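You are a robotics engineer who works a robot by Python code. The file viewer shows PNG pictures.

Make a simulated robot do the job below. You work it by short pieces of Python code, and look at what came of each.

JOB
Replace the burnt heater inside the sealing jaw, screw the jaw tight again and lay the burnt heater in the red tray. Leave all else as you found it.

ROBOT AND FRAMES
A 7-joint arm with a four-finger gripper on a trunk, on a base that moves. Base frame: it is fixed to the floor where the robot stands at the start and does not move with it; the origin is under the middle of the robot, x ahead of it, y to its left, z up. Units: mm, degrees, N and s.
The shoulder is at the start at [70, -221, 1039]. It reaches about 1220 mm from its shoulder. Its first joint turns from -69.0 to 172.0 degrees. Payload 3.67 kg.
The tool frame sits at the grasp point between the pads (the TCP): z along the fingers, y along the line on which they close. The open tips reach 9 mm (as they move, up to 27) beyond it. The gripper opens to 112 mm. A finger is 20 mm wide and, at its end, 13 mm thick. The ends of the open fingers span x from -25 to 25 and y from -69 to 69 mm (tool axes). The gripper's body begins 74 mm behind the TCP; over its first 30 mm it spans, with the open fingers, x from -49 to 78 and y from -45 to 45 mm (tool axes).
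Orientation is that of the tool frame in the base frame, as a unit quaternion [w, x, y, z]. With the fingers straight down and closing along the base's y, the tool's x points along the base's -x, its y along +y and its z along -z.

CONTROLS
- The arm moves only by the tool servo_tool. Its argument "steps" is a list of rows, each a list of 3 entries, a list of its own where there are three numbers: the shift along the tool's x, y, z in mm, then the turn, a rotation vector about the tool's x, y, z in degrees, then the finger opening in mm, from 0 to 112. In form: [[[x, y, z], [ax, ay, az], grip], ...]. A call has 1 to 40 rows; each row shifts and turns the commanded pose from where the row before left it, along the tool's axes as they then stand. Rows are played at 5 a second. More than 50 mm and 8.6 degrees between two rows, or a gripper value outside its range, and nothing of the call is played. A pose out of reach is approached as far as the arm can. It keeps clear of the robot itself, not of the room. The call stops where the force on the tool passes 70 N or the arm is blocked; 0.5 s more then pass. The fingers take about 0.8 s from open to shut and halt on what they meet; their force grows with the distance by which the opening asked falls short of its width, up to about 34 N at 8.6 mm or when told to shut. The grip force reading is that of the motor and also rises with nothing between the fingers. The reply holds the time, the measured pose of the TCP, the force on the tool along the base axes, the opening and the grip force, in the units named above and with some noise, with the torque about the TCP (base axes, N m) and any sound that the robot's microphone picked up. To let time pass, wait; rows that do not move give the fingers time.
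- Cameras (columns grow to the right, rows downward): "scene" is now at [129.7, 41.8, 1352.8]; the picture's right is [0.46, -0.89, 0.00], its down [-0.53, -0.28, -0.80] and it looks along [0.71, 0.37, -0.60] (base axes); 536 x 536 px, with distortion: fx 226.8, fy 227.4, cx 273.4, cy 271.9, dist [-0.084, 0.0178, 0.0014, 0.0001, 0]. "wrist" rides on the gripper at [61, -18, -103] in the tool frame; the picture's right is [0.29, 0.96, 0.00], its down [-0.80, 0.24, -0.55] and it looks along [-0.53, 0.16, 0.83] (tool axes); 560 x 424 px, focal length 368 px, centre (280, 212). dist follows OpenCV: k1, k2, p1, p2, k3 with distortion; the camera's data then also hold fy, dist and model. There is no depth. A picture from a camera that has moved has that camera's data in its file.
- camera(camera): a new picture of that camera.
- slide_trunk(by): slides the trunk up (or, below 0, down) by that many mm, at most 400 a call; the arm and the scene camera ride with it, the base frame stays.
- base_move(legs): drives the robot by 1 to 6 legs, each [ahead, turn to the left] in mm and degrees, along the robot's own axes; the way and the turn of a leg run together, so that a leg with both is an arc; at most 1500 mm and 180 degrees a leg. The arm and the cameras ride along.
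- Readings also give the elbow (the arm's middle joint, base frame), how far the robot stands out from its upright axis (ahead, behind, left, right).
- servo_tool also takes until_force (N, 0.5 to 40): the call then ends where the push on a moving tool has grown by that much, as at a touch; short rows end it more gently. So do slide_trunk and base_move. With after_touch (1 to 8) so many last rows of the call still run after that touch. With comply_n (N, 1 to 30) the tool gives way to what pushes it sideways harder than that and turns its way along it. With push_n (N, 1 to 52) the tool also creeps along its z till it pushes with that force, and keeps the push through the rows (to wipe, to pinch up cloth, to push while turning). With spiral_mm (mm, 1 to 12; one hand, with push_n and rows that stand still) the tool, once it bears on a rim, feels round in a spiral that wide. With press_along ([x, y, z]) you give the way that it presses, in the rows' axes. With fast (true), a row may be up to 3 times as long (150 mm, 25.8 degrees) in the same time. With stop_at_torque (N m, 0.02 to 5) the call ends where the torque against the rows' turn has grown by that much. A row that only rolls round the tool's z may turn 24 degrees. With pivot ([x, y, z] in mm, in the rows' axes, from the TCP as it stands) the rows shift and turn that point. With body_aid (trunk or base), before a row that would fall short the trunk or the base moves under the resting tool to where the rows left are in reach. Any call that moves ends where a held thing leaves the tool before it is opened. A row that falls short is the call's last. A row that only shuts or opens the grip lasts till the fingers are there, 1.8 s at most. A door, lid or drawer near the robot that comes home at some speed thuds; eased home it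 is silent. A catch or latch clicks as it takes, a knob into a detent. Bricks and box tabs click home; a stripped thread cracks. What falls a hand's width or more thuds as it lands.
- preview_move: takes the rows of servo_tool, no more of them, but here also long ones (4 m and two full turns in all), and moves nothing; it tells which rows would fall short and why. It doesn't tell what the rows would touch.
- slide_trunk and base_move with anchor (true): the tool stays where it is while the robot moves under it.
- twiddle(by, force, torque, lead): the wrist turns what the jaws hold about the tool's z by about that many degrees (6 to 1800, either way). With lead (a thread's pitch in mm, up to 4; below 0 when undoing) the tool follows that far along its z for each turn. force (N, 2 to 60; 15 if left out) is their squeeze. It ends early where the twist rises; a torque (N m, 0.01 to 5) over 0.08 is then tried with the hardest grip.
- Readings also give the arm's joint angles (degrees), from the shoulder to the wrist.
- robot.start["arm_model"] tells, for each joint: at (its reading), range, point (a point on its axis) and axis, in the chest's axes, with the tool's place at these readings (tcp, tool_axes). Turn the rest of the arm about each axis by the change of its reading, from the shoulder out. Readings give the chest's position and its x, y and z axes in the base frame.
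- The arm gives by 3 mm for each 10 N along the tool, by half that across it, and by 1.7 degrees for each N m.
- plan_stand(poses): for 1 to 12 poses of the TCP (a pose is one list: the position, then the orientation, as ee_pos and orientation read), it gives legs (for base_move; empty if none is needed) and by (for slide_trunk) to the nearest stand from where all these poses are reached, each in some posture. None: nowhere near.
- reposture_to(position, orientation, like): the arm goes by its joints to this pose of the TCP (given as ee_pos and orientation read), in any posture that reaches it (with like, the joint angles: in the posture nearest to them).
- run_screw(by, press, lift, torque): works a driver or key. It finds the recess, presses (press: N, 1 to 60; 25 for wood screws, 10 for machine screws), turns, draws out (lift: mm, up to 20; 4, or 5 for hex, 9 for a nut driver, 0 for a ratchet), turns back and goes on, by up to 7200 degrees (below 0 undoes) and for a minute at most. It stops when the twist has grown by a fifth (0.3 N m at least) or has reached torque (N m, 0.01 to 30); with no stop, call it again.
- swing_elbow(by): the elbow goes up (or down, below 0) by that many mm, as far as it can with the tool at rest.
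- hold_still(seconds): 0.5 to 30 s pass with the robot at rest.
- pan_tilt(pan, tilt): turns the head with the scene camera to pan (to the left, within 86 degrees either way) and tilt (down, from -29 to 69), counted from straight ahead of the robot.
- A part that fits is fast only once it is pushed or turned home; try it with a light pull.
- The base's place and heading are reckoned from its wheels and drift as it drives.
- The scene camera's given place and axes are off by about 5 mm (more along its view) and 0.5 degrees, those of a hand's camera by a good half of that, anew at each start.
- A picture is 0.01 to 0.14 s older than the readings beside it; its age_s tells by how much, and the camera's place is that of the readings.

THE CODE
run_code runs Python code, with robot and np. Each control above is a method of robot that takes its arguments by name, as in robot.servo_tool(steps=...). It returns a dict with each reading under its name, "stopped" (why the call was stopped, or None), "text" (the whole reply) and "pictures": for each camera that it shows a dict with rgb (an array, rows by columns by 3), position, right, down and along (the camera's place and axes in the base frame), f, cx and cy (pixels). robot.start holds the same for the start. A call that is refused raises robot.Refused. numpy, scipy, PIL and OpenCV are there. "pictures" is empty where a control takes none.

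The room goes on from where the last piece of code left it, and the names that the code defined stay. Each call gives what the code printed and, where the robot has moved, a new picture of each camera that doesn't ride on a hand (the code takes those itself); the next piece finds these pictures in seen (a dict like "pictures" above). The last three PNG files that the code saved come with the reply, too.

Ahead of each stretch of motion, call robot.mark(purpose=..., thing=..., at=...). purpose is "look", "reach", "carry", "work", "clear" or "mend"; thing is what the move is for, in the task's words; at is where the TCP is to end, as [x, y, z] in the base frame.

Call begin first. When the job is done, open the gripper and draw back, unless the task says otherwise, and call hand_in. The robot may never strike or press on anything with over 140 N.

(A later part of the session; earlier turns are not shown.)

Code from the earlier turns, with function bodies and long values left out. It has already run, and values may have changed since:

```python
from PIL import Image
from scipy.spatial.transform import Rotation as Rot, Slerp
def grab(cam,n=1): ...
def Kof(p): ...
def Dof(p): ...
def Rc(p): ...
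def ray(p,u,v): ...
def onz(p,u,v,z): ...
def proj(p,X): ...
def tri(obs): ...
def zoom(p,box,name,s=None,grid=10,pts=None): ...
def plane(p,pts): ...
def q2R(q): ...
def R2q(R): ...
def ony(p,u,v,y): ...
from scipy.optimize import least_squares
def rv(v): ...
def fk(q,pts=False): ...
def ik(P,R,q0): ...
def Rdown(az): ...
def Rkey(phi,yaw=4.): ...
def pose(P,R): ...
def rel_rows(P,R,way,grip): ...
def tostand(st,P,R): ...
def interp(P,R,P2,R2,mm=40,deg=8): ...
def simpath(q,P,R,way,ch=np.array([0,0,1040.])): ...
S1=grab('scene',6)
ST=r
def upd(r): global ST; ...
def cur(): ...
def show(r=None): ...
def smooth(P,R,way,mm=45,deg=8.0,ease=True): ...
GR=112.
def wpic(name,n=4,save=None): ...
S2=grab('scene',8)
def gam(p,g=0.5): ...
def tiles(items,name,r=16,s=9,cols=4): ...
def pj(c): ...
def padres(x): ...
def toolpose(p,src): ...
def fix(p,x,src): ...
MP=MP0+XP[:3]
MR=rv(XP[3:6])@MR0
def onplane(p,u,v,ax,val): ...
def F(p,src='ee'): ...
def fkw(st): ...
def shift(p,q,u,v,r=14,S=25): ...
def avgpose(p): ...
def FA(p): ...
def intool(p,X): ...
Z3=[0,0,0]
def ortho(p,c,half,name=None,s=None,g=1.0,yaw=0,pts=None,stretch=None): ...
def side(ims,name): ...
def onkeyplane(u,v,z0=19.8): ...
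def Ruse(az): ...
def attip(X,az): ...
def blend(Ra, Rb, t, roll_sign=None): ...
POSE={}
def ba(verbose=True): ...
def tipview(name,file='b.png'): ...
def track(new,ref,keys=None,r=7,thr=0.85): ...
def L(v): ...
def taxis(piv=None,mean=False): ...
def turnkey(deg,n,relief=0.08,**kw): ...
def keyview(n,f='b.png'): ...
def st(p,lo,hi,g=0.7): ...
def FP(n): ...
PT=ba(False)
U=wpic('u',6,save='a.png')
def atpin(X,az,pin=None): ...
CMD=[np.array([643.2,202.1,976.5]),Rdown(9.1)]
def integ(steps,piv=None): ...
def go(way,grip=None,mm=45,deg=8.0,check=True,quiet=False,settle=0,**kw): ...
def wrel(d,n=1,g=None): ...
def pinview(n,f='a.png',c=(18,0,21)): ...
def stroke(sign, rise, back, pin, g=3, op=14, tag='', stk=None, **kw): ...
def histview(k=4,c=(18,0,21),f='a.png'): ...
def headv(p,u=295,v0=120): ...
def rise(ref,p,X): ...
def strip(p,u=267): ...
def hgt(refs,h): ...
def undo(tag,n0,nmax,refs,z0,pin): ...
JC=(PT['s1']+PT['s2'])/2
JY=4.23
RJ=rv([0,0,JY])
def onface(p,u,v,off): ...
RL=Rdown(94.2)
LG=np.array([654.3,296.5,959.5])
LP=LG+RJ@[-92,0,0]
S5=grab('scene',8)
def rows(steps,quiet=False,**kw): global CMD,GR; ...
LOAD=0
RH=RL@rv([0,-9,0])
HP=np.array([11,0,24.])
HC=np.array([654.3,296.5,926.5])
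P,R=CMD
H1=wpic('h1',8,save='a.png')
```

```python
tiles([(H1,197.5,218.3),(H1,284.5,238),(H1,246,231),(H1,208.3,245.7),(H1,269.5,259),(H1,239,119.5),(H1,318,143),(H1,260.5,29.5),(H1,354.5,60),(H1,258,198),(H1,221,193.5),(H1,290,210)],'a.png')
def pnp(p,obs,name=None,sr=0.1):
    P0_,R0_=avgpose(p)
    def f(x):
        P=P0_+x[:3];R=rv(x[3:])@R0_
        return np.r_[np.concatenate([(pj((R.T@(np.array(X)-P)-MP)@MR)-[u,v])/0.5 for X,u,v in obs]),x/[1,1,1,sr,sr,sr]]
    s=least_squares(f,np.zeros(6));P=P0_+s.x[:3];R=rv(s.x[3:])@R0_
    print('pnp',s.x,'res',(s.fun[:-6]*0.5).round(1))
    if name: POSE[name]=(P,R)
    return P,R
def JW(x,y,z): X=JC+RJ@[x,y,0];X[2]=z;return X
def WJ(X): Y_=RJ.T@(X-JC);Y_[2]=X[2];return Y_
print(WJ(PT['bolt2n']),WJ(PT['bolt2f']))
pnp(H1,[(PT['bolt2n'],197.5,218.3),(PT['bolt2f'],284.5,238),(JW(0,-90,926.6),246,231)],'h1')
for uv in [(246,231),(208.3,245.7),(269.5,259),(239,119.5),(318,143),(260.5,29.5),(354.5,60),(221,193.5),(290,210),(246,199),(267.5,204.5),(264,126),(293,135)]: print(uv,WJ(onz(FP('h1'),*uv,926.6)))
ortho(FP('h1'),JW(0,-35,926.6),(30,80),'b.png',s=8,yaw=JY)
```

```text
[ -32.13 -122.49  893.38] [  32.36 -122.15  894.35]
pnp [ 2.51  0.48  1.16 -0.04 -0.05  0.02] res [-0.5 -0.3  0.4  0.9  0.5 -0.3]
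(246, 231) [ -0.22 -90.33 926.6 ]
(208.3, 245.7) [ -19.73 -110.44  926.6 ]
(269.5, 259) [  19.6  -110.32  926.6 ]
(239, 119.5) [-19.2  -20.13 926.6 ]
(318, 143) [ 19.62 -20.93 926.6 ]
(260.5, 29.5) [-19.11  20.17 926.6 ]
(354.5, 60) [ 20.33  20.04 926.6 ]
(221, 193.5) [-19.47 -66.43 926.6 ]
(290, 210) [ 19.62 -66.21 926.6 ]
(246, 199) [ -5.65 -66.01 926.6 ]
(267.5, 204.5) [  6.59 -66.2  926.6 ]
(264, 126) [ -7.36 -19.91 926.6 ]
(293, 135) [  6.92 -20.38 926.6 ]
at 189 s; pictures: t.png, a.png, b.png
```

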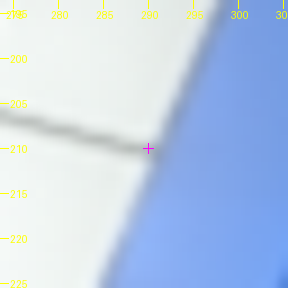

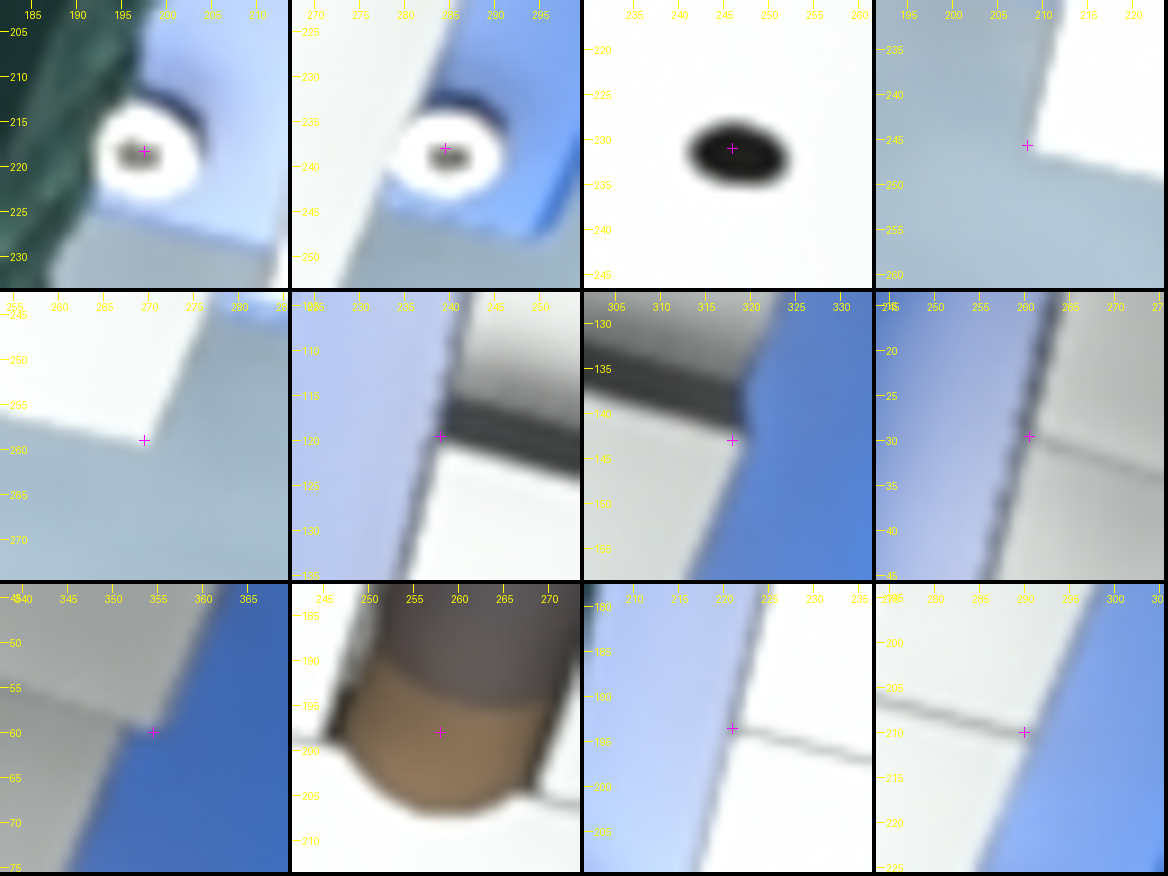

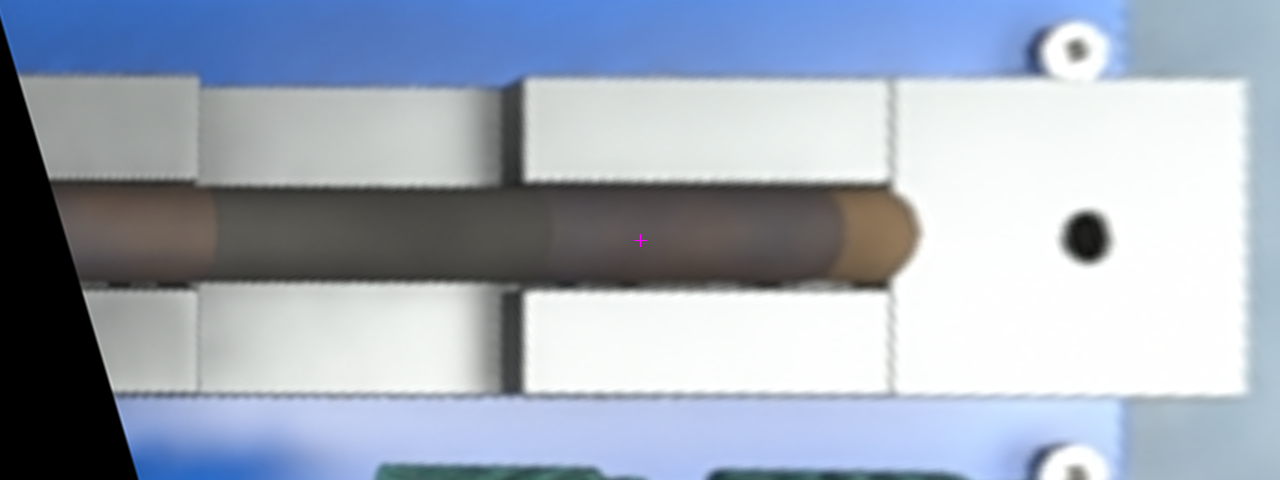

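```python
HG=JW(0,13.5,922.4)-RH@[25,0,26.3]
d=HG-CMD[0]+[-0.5,0,0];print(HG,d)
rows(wrel([d[0],d[1],d[2]+9],2,24)+[[Z3,Z3,24]],quiet=True)
rows(wrel([0,0,-9],3,24),until_force=4)
H2=wpic('h2',6,save='a.png')
rows([[Z3,Z3,5]])
H3=wpic('h3',8,save='b.png');HGR=(CMD[0].copy(),CMD[1].copy())
```

```text
[655.2  289.7  952.29] [  0.52   0.94 -32.03]
t 190.7 stop None P [653.4 288.5 952.8] az 94.2 z [0.01, -0.153, -0.988] F [0.8, 0.3, 0.8] M [0.03, -0.01, 0.0] w 23.9 0.1 q [115.6, 34.3, 62.9, 114.6, 99.1, 77.9, -38.5] elb [356.4, -24.6, 1319.2]
    err [-0.82 -0.88  0.2 ]
t 191.4 stop None P [654.1 290.1 953.7] az 94.2 z [0.01, -0.153, -0.988] F [-0.2, 0.7, 0.4] M [0.02, 0.0, -0.01] w 11.8 22.1 q [115.5, 34.2, 62.9, 114.6, 99.1, 77.8, -38.6] elb [355.1, -26.5, 1319.5]
    err [-0.1   0.6   0.91]
    {'mean force': [0.61, 0.12, 0.33]}
at 191 s; pictures: scene, a.png, b.png
```

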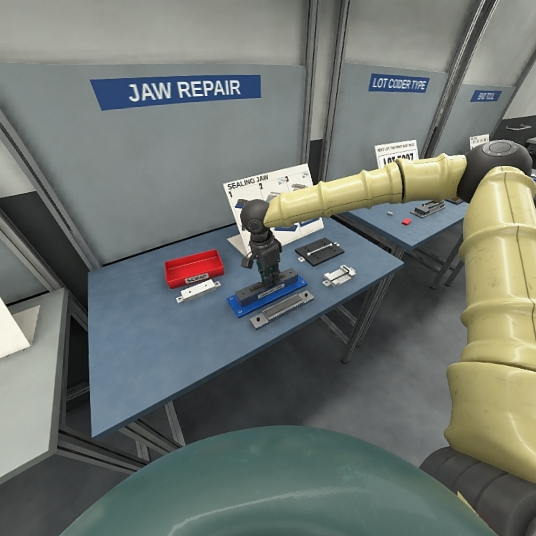

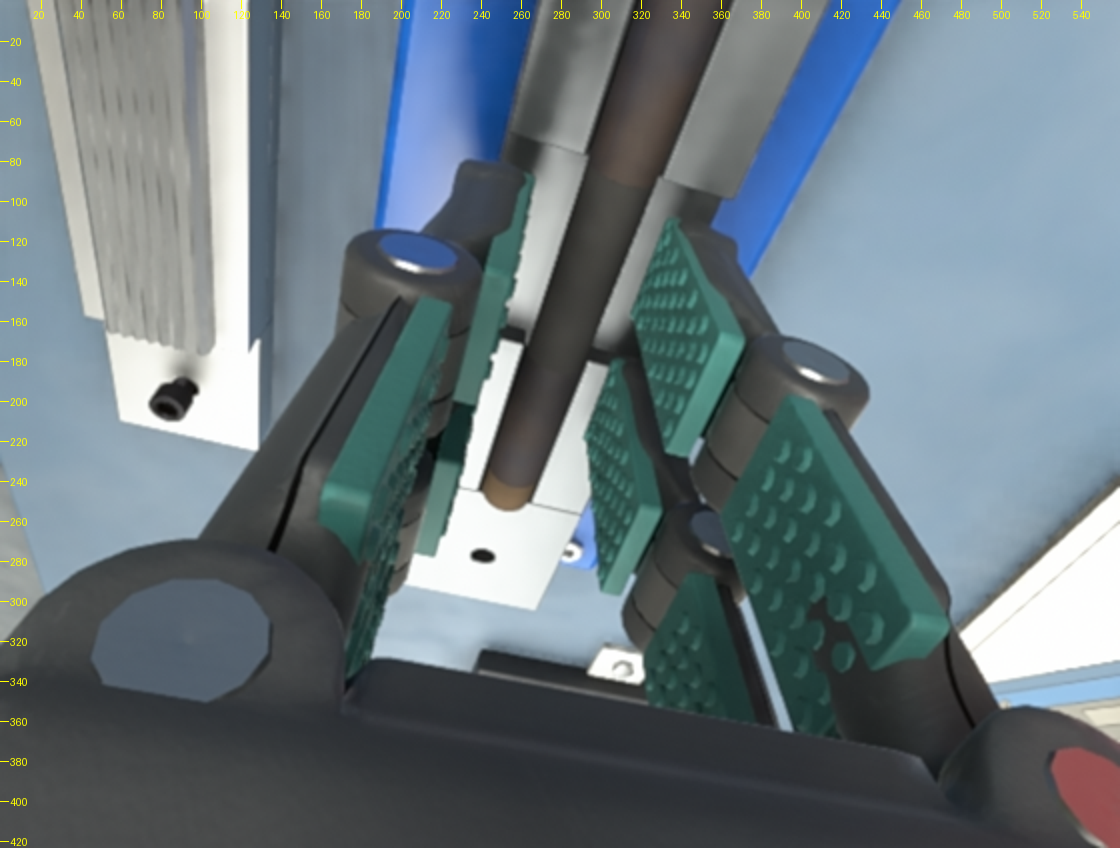

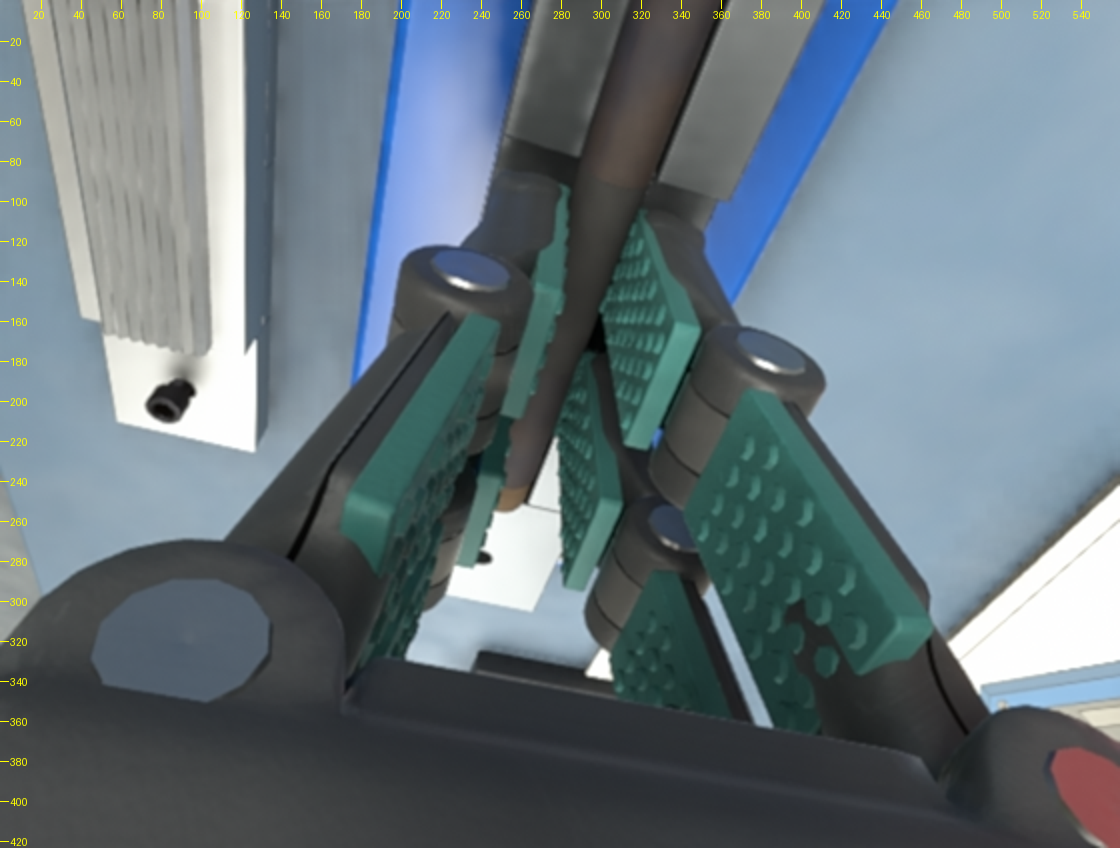

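```python
TR=np.array([onz(S1,u,v,909) for u,v in [(164,261),(215.5,248),(223.5,265),(166,280.5)]]);print(TR,TR.mean(0))
print([onz(S1,u,v,881) for u,v in [(168,268.5),(216,256)]],[onz(S1,u,v,878) for u,v in [(170,288),(223.5,273.5)]])
TY=np.degrees(np.arctan2(*(TR[0]-TR[1]+TR[3]-TR[2])[1::-1]));print(TY)
RT=Rdown(TY)@rv([0,-9,0]);TCN=TR.mean(0);TP=TCN-RT@HP;TP[2]=878+3+6+27.5
robot.mark(purpose='carry',thing='burnt heater to the red tray',at=L(TP))
rows(wrel([0,0,3])+wrel([0,0,6])+wrel([0,0,10]))
H4=wpic('h4',4,save='a.png')
print(robot.preview_move(steps=rel_rows(*CMD,[(TP+[0,0,70],RT),(TP,RT)],5))['text'])
```

```text
[[957.32 581.04 909.  ]
 [940.07 380.57 909.  ]
 [822.82 387.78 909.  ]
 [841.67 591.88 909.  ]] [890.47 485.32 909.  ]
[array([941.98, 576.82, 881.  ]), array([925.41, 388.03, 881.  ])] [array([833.3 , 588.88, 878.  ]), array([813.29, 395.91, 878.  ])]
84.90059511417785
t 192.4 stop None P [653.6 289.8 973.3] az 94.1 z [0.012, -0.153, -0.988] F [-0.3, 0.1, -0.6] M [0.01, 0.02, 0.01] w 11.8 22.0 q [116.9, 34.5, 63.6, 114.4, 100.6, 78.9, -39.2] elb [348.7, -27.1, 1329.3]
    err [-0.49  0.24  1.17]
every row is in reach
at 192 s; pictures: scene, a.png
```

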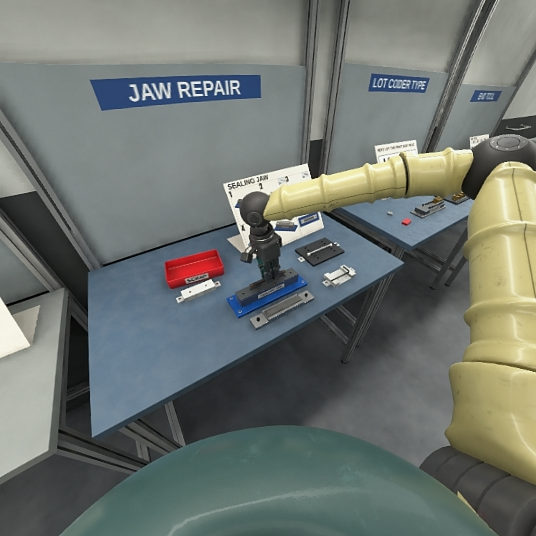

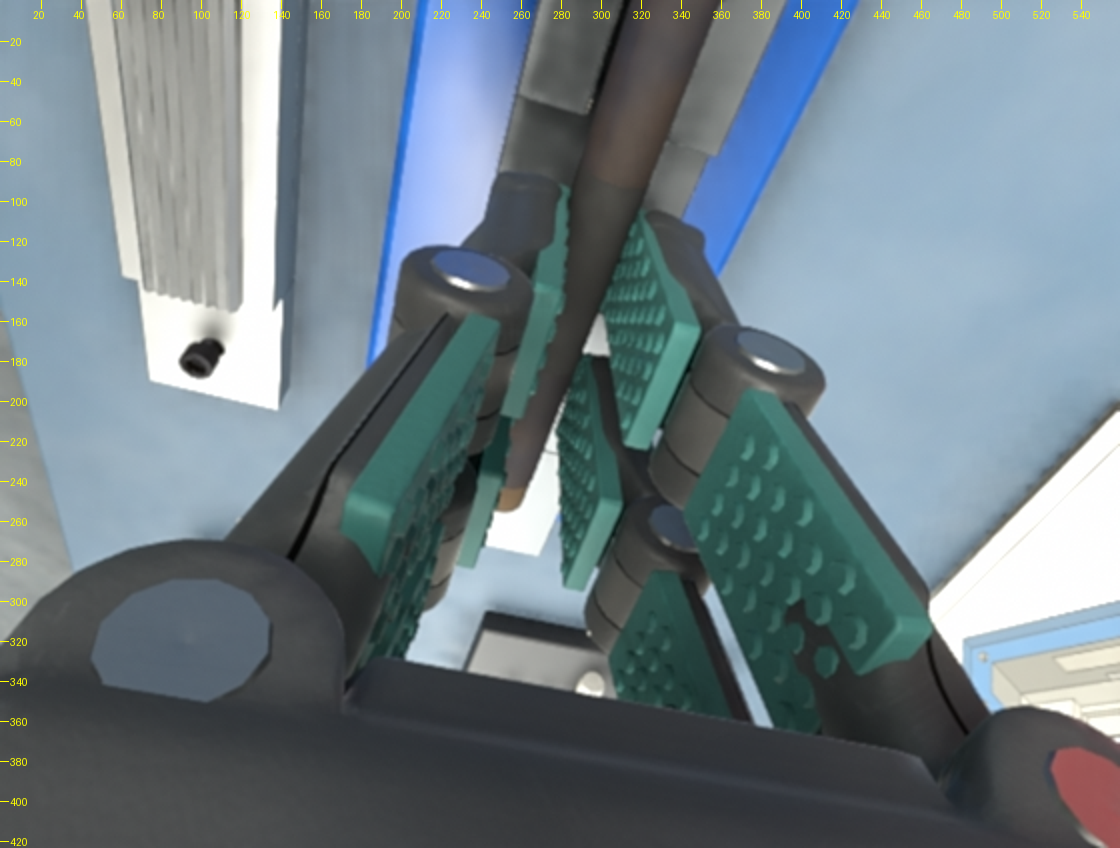

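```python
go([([720,400,1000],RH),(TP+[-25,0,75],RT),(TP+[0,0,40],RT)])
H5=wpic('h5',4,save='a.png')
```

```text
t 194.7 stop None P [892.  479.8 953.2] az 84.6 z [-0.012, -0.156, -0.988] F [-0.8, 0.4, 0.0] M [0.03, -0.01, 0.02] w 11.8 22.4 q [106.7, 1.5, 67.3, 70.6, 107.7, 82.5, -39.7] elb [530.9, 213.8, 1277.4]
    err [ 1.71  1.26 -1.04]
at 195 s; pictures: scene, a.png
```

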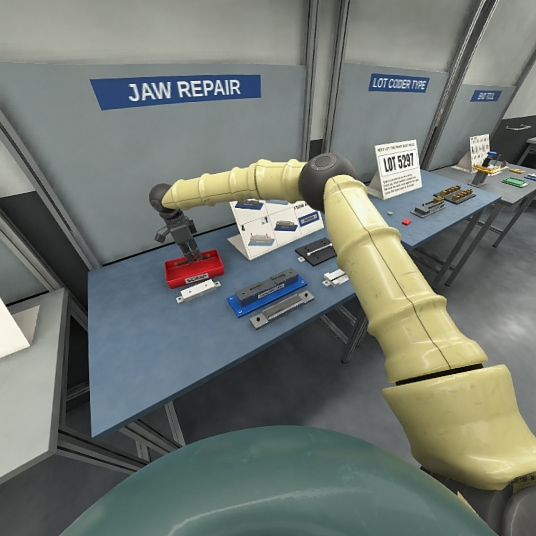

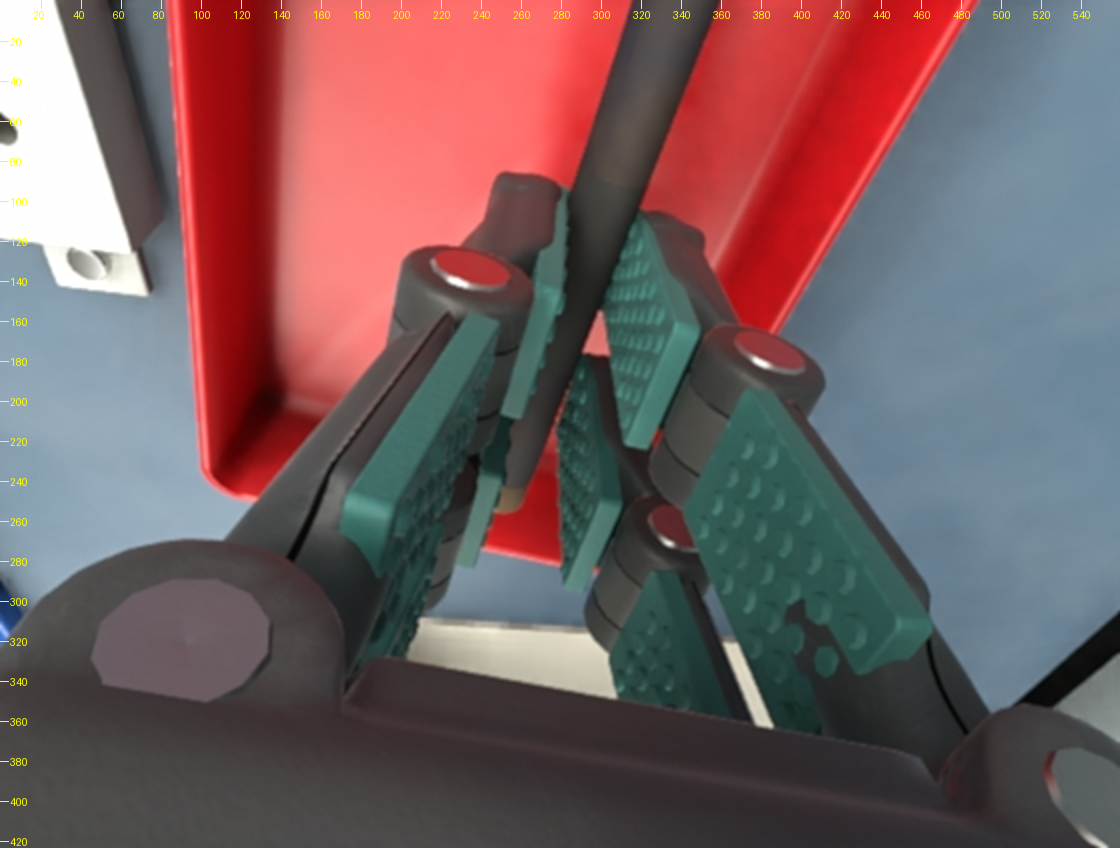

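```python
rows(wrel([0,0,-18])+wrel([0,0,-12]),quiet=True)
rows(wrel([0,0,-18],6),until_force=3)
H6=wpic('h6',2)
if ST['stopped']:
    robot.mark(purpose='clear',thing='burnt heater',at=L(cur()[0]+[0,0,50]))
    rows([[Z3,Z3,18],[Z3,Z3,24]]+wrel([0,0,15],1,24)+wrel([0,0,35],1,24))
H7=wpic('h7',4,save='a.png')
print([onz(S2,u,v,896) for u,v in [(308,253),(330.5,243.5)]])
zoom(H1,(220,280,370,370),'b.png');zoom(U,(0,0,150,150),'c.png',s=6)
```

```text
t 197.0 stop stopped in row 5: the force on the tool changed by as much as was asked; the commanded pose now lies on the row's line, as far along as the tool got P [891.  478.7 915.2] az 84.7 z [-0.011, -0.156, -0.988] F [-0.1, 0.6, 1.7] M [0.01, 0.01, 0.01] w 11.8 22.1 q [104.5, 1.5, 66.0, 71.0, 106.2, 80.3, -39.1] elb [535.4, 215.7, 1256.2]
    err [-0.01  0.13  0.52]
t 198.7 stop None P [887.8 477.  965.7] az 84.7 z [-0.013, -0.155, -0.988] F [0.8, 0.7, -0.1] M [0.03, 0.03, -0.01] w 24.4 0.0 q [107.4, 2.3, 67.7, 71.4, 108.0, 83.0, -39.8] elb [527.5, 209.1, 1285.8]
    err [-2.55 -1.23  0.81]
[array([745.96,  62.39, 896.  ]), array([754.63, -60.84, 896.  ])]
at 199 s; pictures: scene, a.png, b.png, c.png
```

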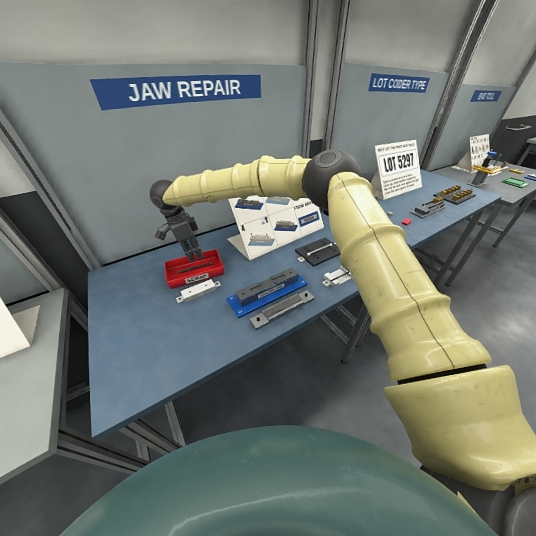

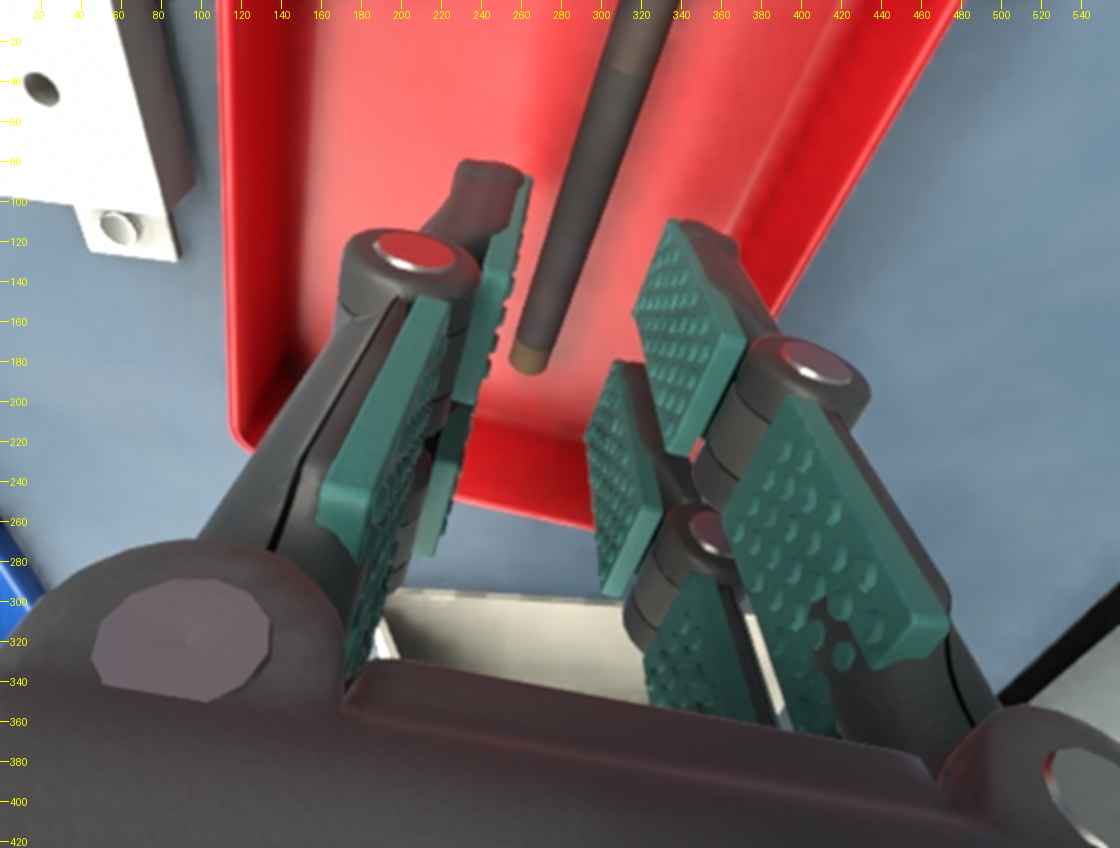

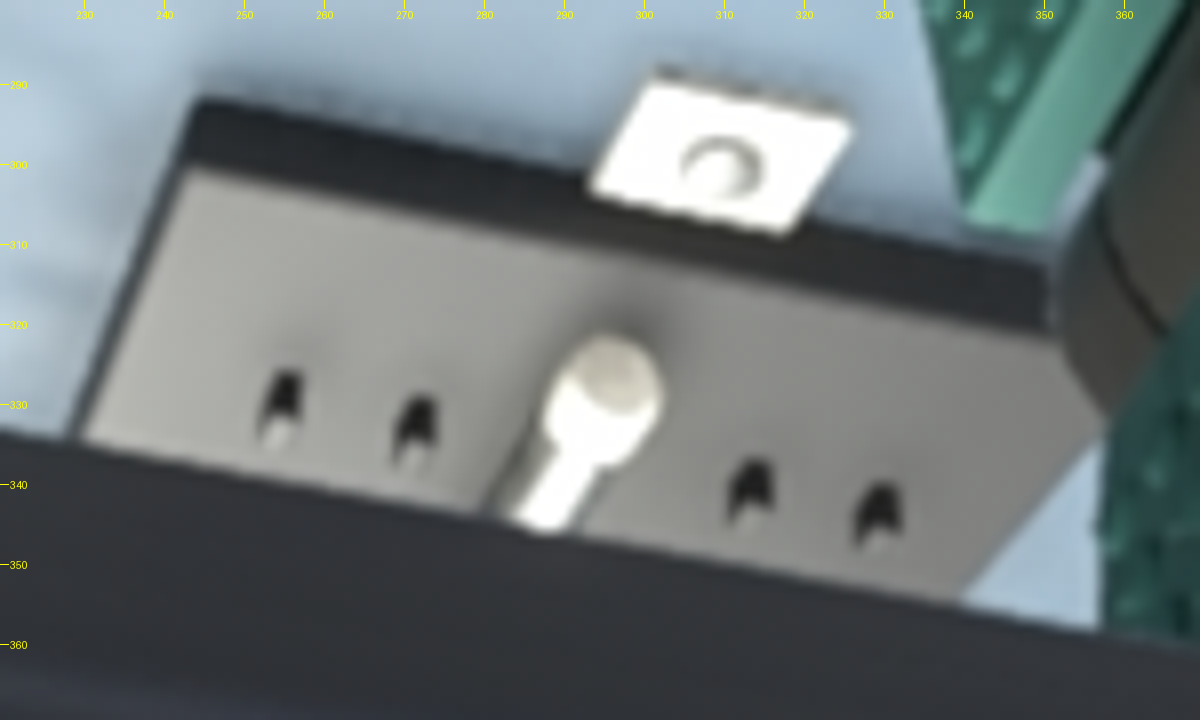

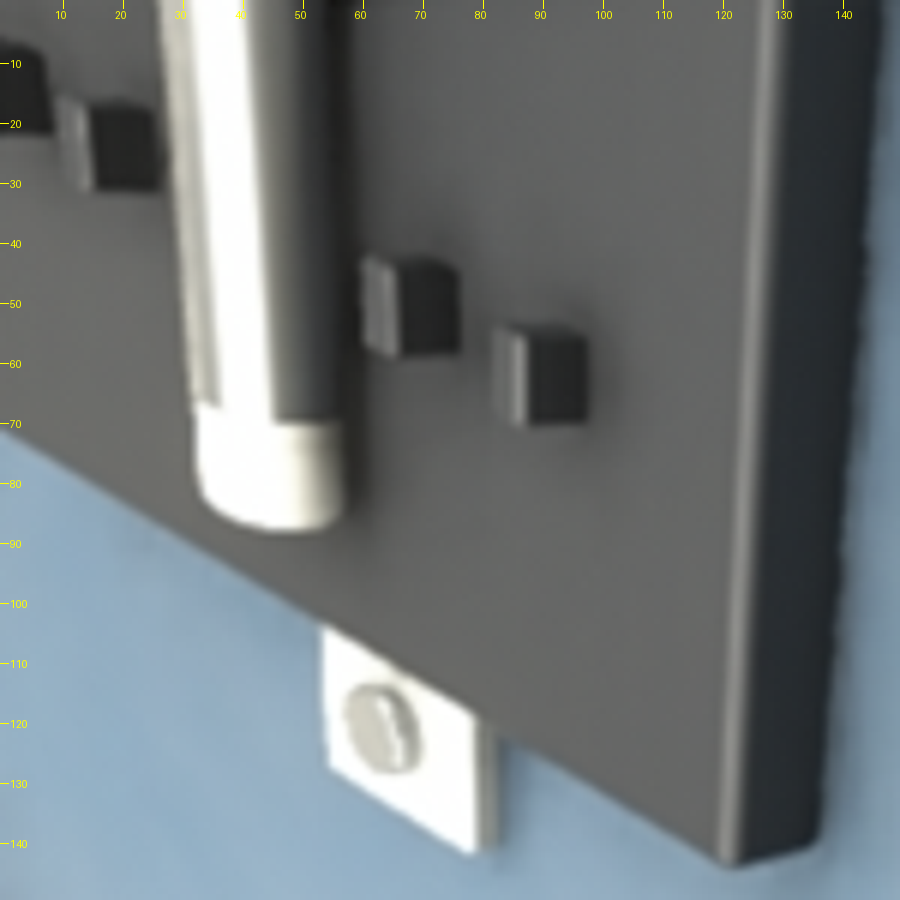

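```python
NE,res=tri([(FP('h1'),296.3,326.3),(FA(U),44.5,81)]);print(NE,res)
NC=NE-RJ@[0,65,0]
P,R=avgpose(H3);HIN=R.T@(JW(0,0,925.6)-P);print('old heater in tool',HIN)
HIN=RH.T@(JW(0,0,925.6)-HG)+[0,0,-0.3];print(HIN)
NG=NC-RH@HIN
robot.mark(purpose='reach',thing='new heater',at=L(NG))
go([([770,420,1000],RH),([722,230,1005],RH),(NG+[-5,20,55],RH),(NG+[0,0,24],RH)],grip=30,settle=1)
N1=wpic('n1',8,save='a.png')
ortho(FA(N1),NC,(30,80),'b.png',s=8,yaw=JY)
```

```text
[748.37  71.1  895.63] [array([0.4, 0.7]), array([1.4, 0.5])]
old heater in tool [11.4   1.04 26.37]
[11.17  0.01 24.95]
t 202.2 stop None P [751.9  -2.5 948.1] az 94.2 z [0.01, -0.153, -0.988] F [-0.5, -1.0, 0.7] M [0.03, -0.02, -0.01] w 30.4 0.0 q [112.1, 44.0, 58.9, 87.6, 98.0, 78.4, -74.0] elb [295.6, -82.3, 1273.3]
    err [-1.44 -1.37  1.7 ]
at 202 s; pictures: scene, a.png, b.png
```

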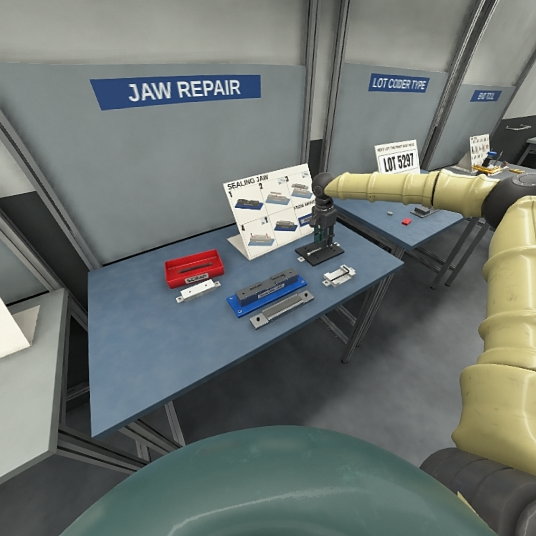

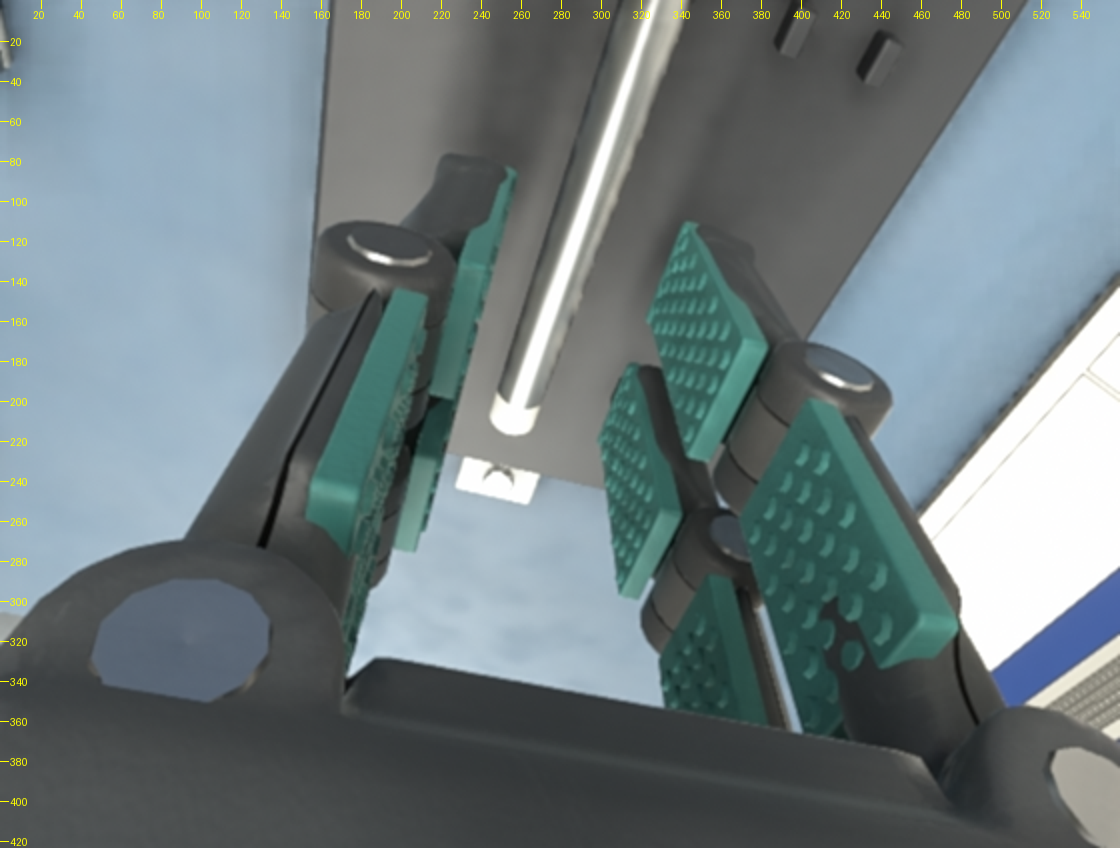

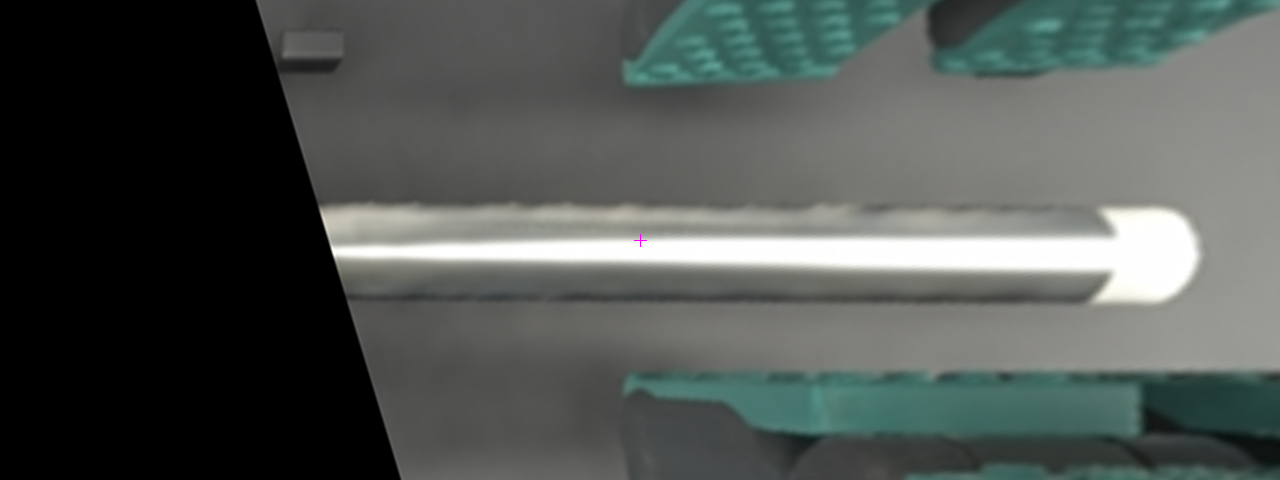

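```python
d=NG+[-1.5,0,0.3]-CMD[0]
rows(wrel([d[0],d[1],d[2]+8],2,24),quiet=True)
rows(wrel([0,0,-8],3,24)+[[Z3,Z3,24]],until_force=4)
N2=wpic('n2',6)
side([Image.fromarray(p['rgb'][:300,170:400]).resize((690,900),Image.BICUBIC) for p in (H2,N2)],'a.png')
```

```text
t 204.1 stop None P [750.9  -1.8 923.3] az 94.2 z [0.01, -0.153, -0.988] F [0.2, 0.5, -0.4] M [0.0, 0.0, 0.01] w 24.3 0.1 q [110.2, 44.1, 59.3, 87.8, 96.7, 77.3, -73.3] elb [297.8, -84.0, 1260.8]
    err [-0.62 -0.55  0.44]
at 204 s; pictures: scene, a.png
```

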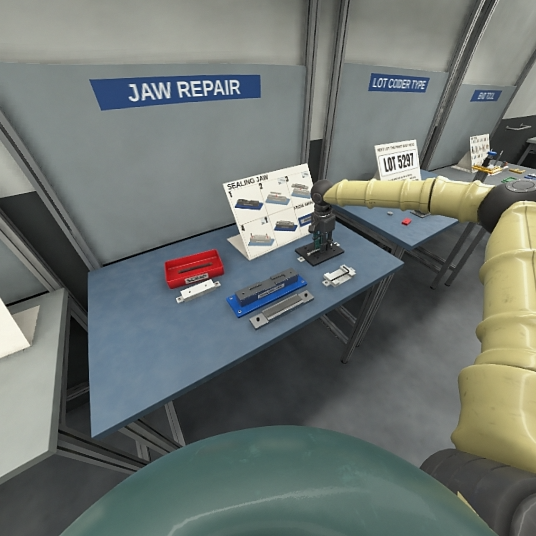

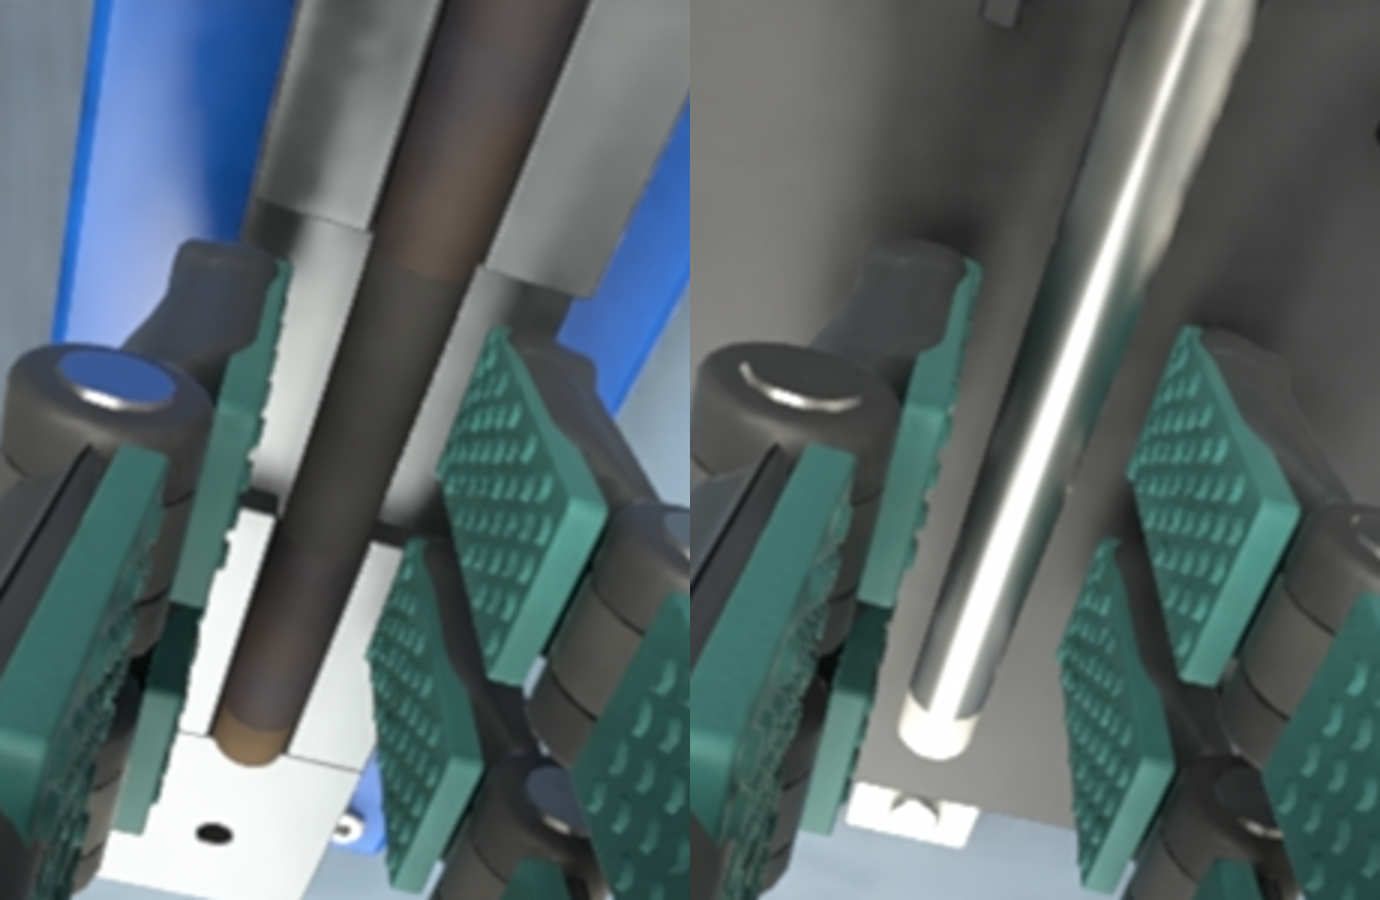

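```python
rows(wrel([0,0.3,-1.3],1,24)+[[Z3,Z3,24],[Z3,Z3,5]])
N3=wpic('n3',6)
robot.mark(purpose='carry',thing='new heater into the jaw',at=L(HG))
if 11<ST['width']<13: rows(wrel([0,0,4])+wrel([0,0,14]))
N4=wpic('n4',6)
side([Image.fromarray(p['rgb'][:300,200:360]).resize((480,900),Image.BICUBIC) for p in (H3,N3,N4)],'a.png')
```

```text
t 205.0 stop None P [752.3  -0.3 921.9] az 94.2 z [0.008, -0.152, -0.988] F [-0.4, 0.0, 0.1] M [0.04, -0.03, 0.0] w 12.0 23.3 q [110.1, 44.1, 59.3, 87.8, 96.7, 77.1, -73.2] elb [298.7, -83.6, 1261.1]
    err [0.61 0.52 0.28]
    {'mean force': [-0.11, -0.23, 0.79]}
t 205.9 stop None P [751.6  -0.5 941.6] az 94.2 z [0.008, -0.152, -0.988] F [0.0, 0.1, -0.3] M [-0.02, 0.04, 0.0] w 12.0 20.8 q [111.3, 44.2, 59.6, 87.8, 97.4, 78.3, -73.7] elb [291.1, -84.1, 1268.6]
    err [-0.07  0.26  1.56]
at 206 s; pictures: scene, a.png
```

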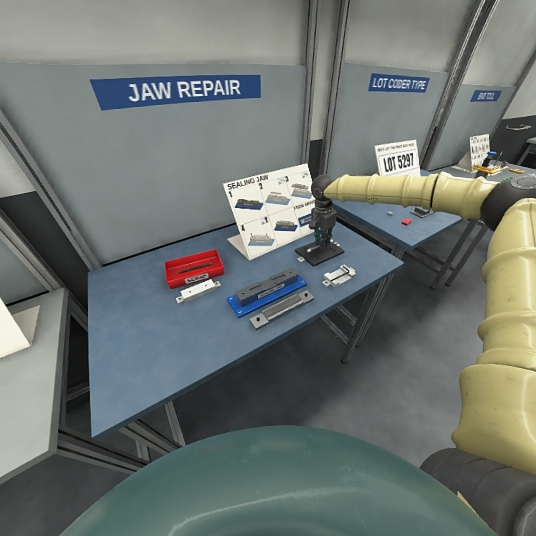

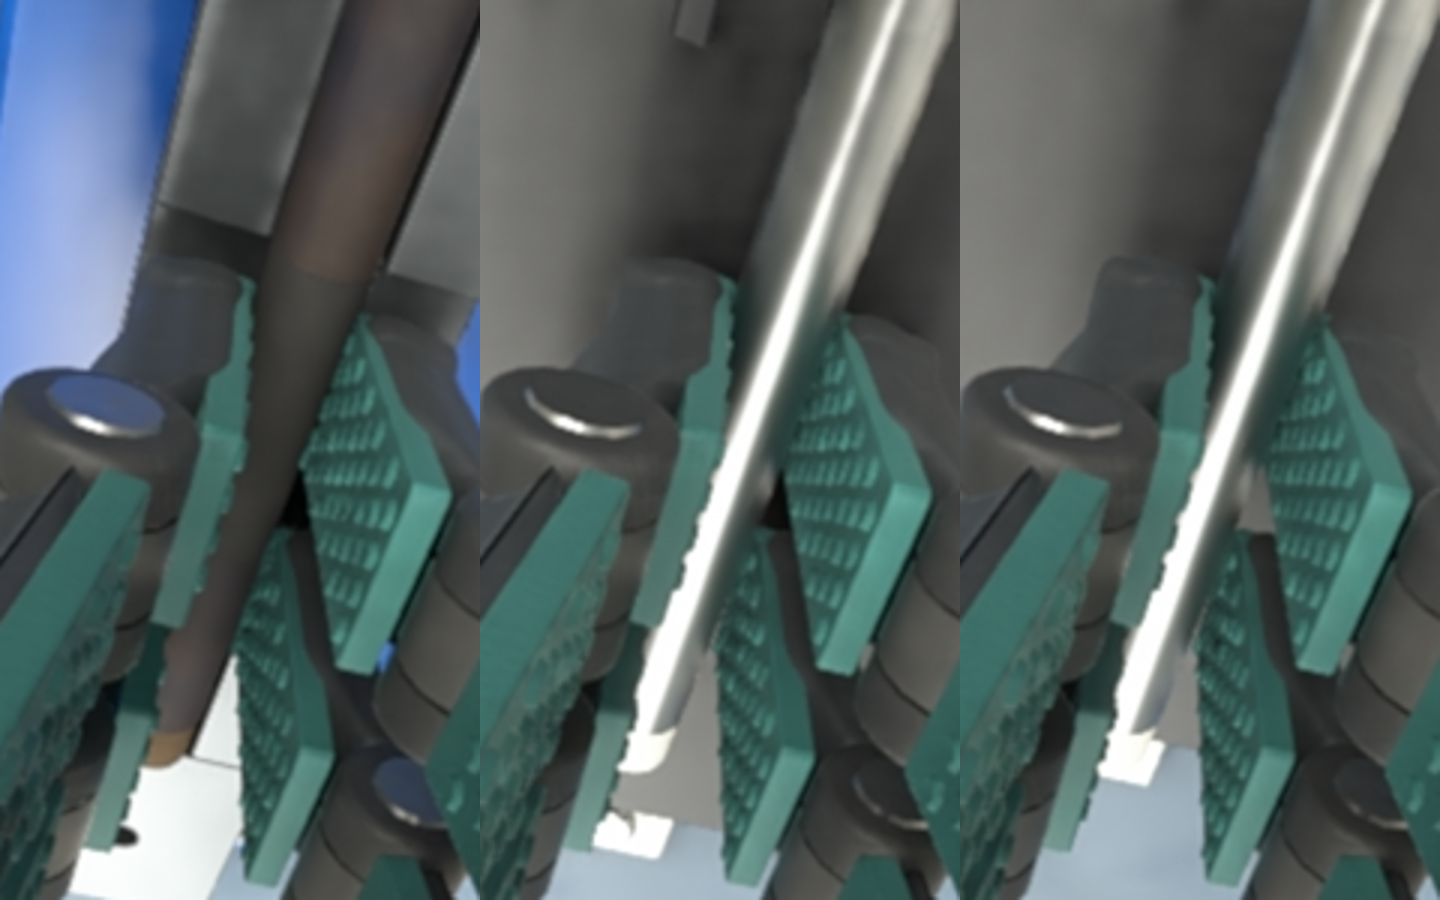

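```python
P,R=CMD
go([(P+[-8,20,45],RH),([690,190,1000],RH),(HGR[0]+[1,-8,32],RH),(HGR[0]+[0,0,10],RH)],settle=2)
N5=wpic('n5',8,save='a.png')
JF={'hole2':JW(0,-90.3,926.6),'cRn':JW(-19.7,-110.4,926.6),'cRf':JW(19.7,-110.4,926.6),'nLn':JW(-19.3,20.1,926.6),'nLf':JW(20.2,20.1,926.6),'pocketRf':JW(6.6,-66.2,926.6)}
tiles([(p,*proj(FA(p),JF[k])[0]) for p in (H3,N5) for k in ('hole2','cRf','nLn','nLf','pocketRf')],'b.png',cols=5,s=8)
```

```text
t 208.2 stop None P [653.5 290.1 963.4] az 94.3 z [0.009, -0.158, -0.987] F [0.1, -0.5, -0.9] M [-0.01, -0.01, 0.01] w 12.0 20.9 q [116.3, 34.1, 63.2, 114.4, 99.9, 78.7, -39.0] elb [354.9, -26.2, 1324.8]
    err [-0.56  0.46  0.43]
    {'mean force': [0.02, 0.42, -1.2]}
at 208 s; pictures: scene, a.png, t.png, b.png
```

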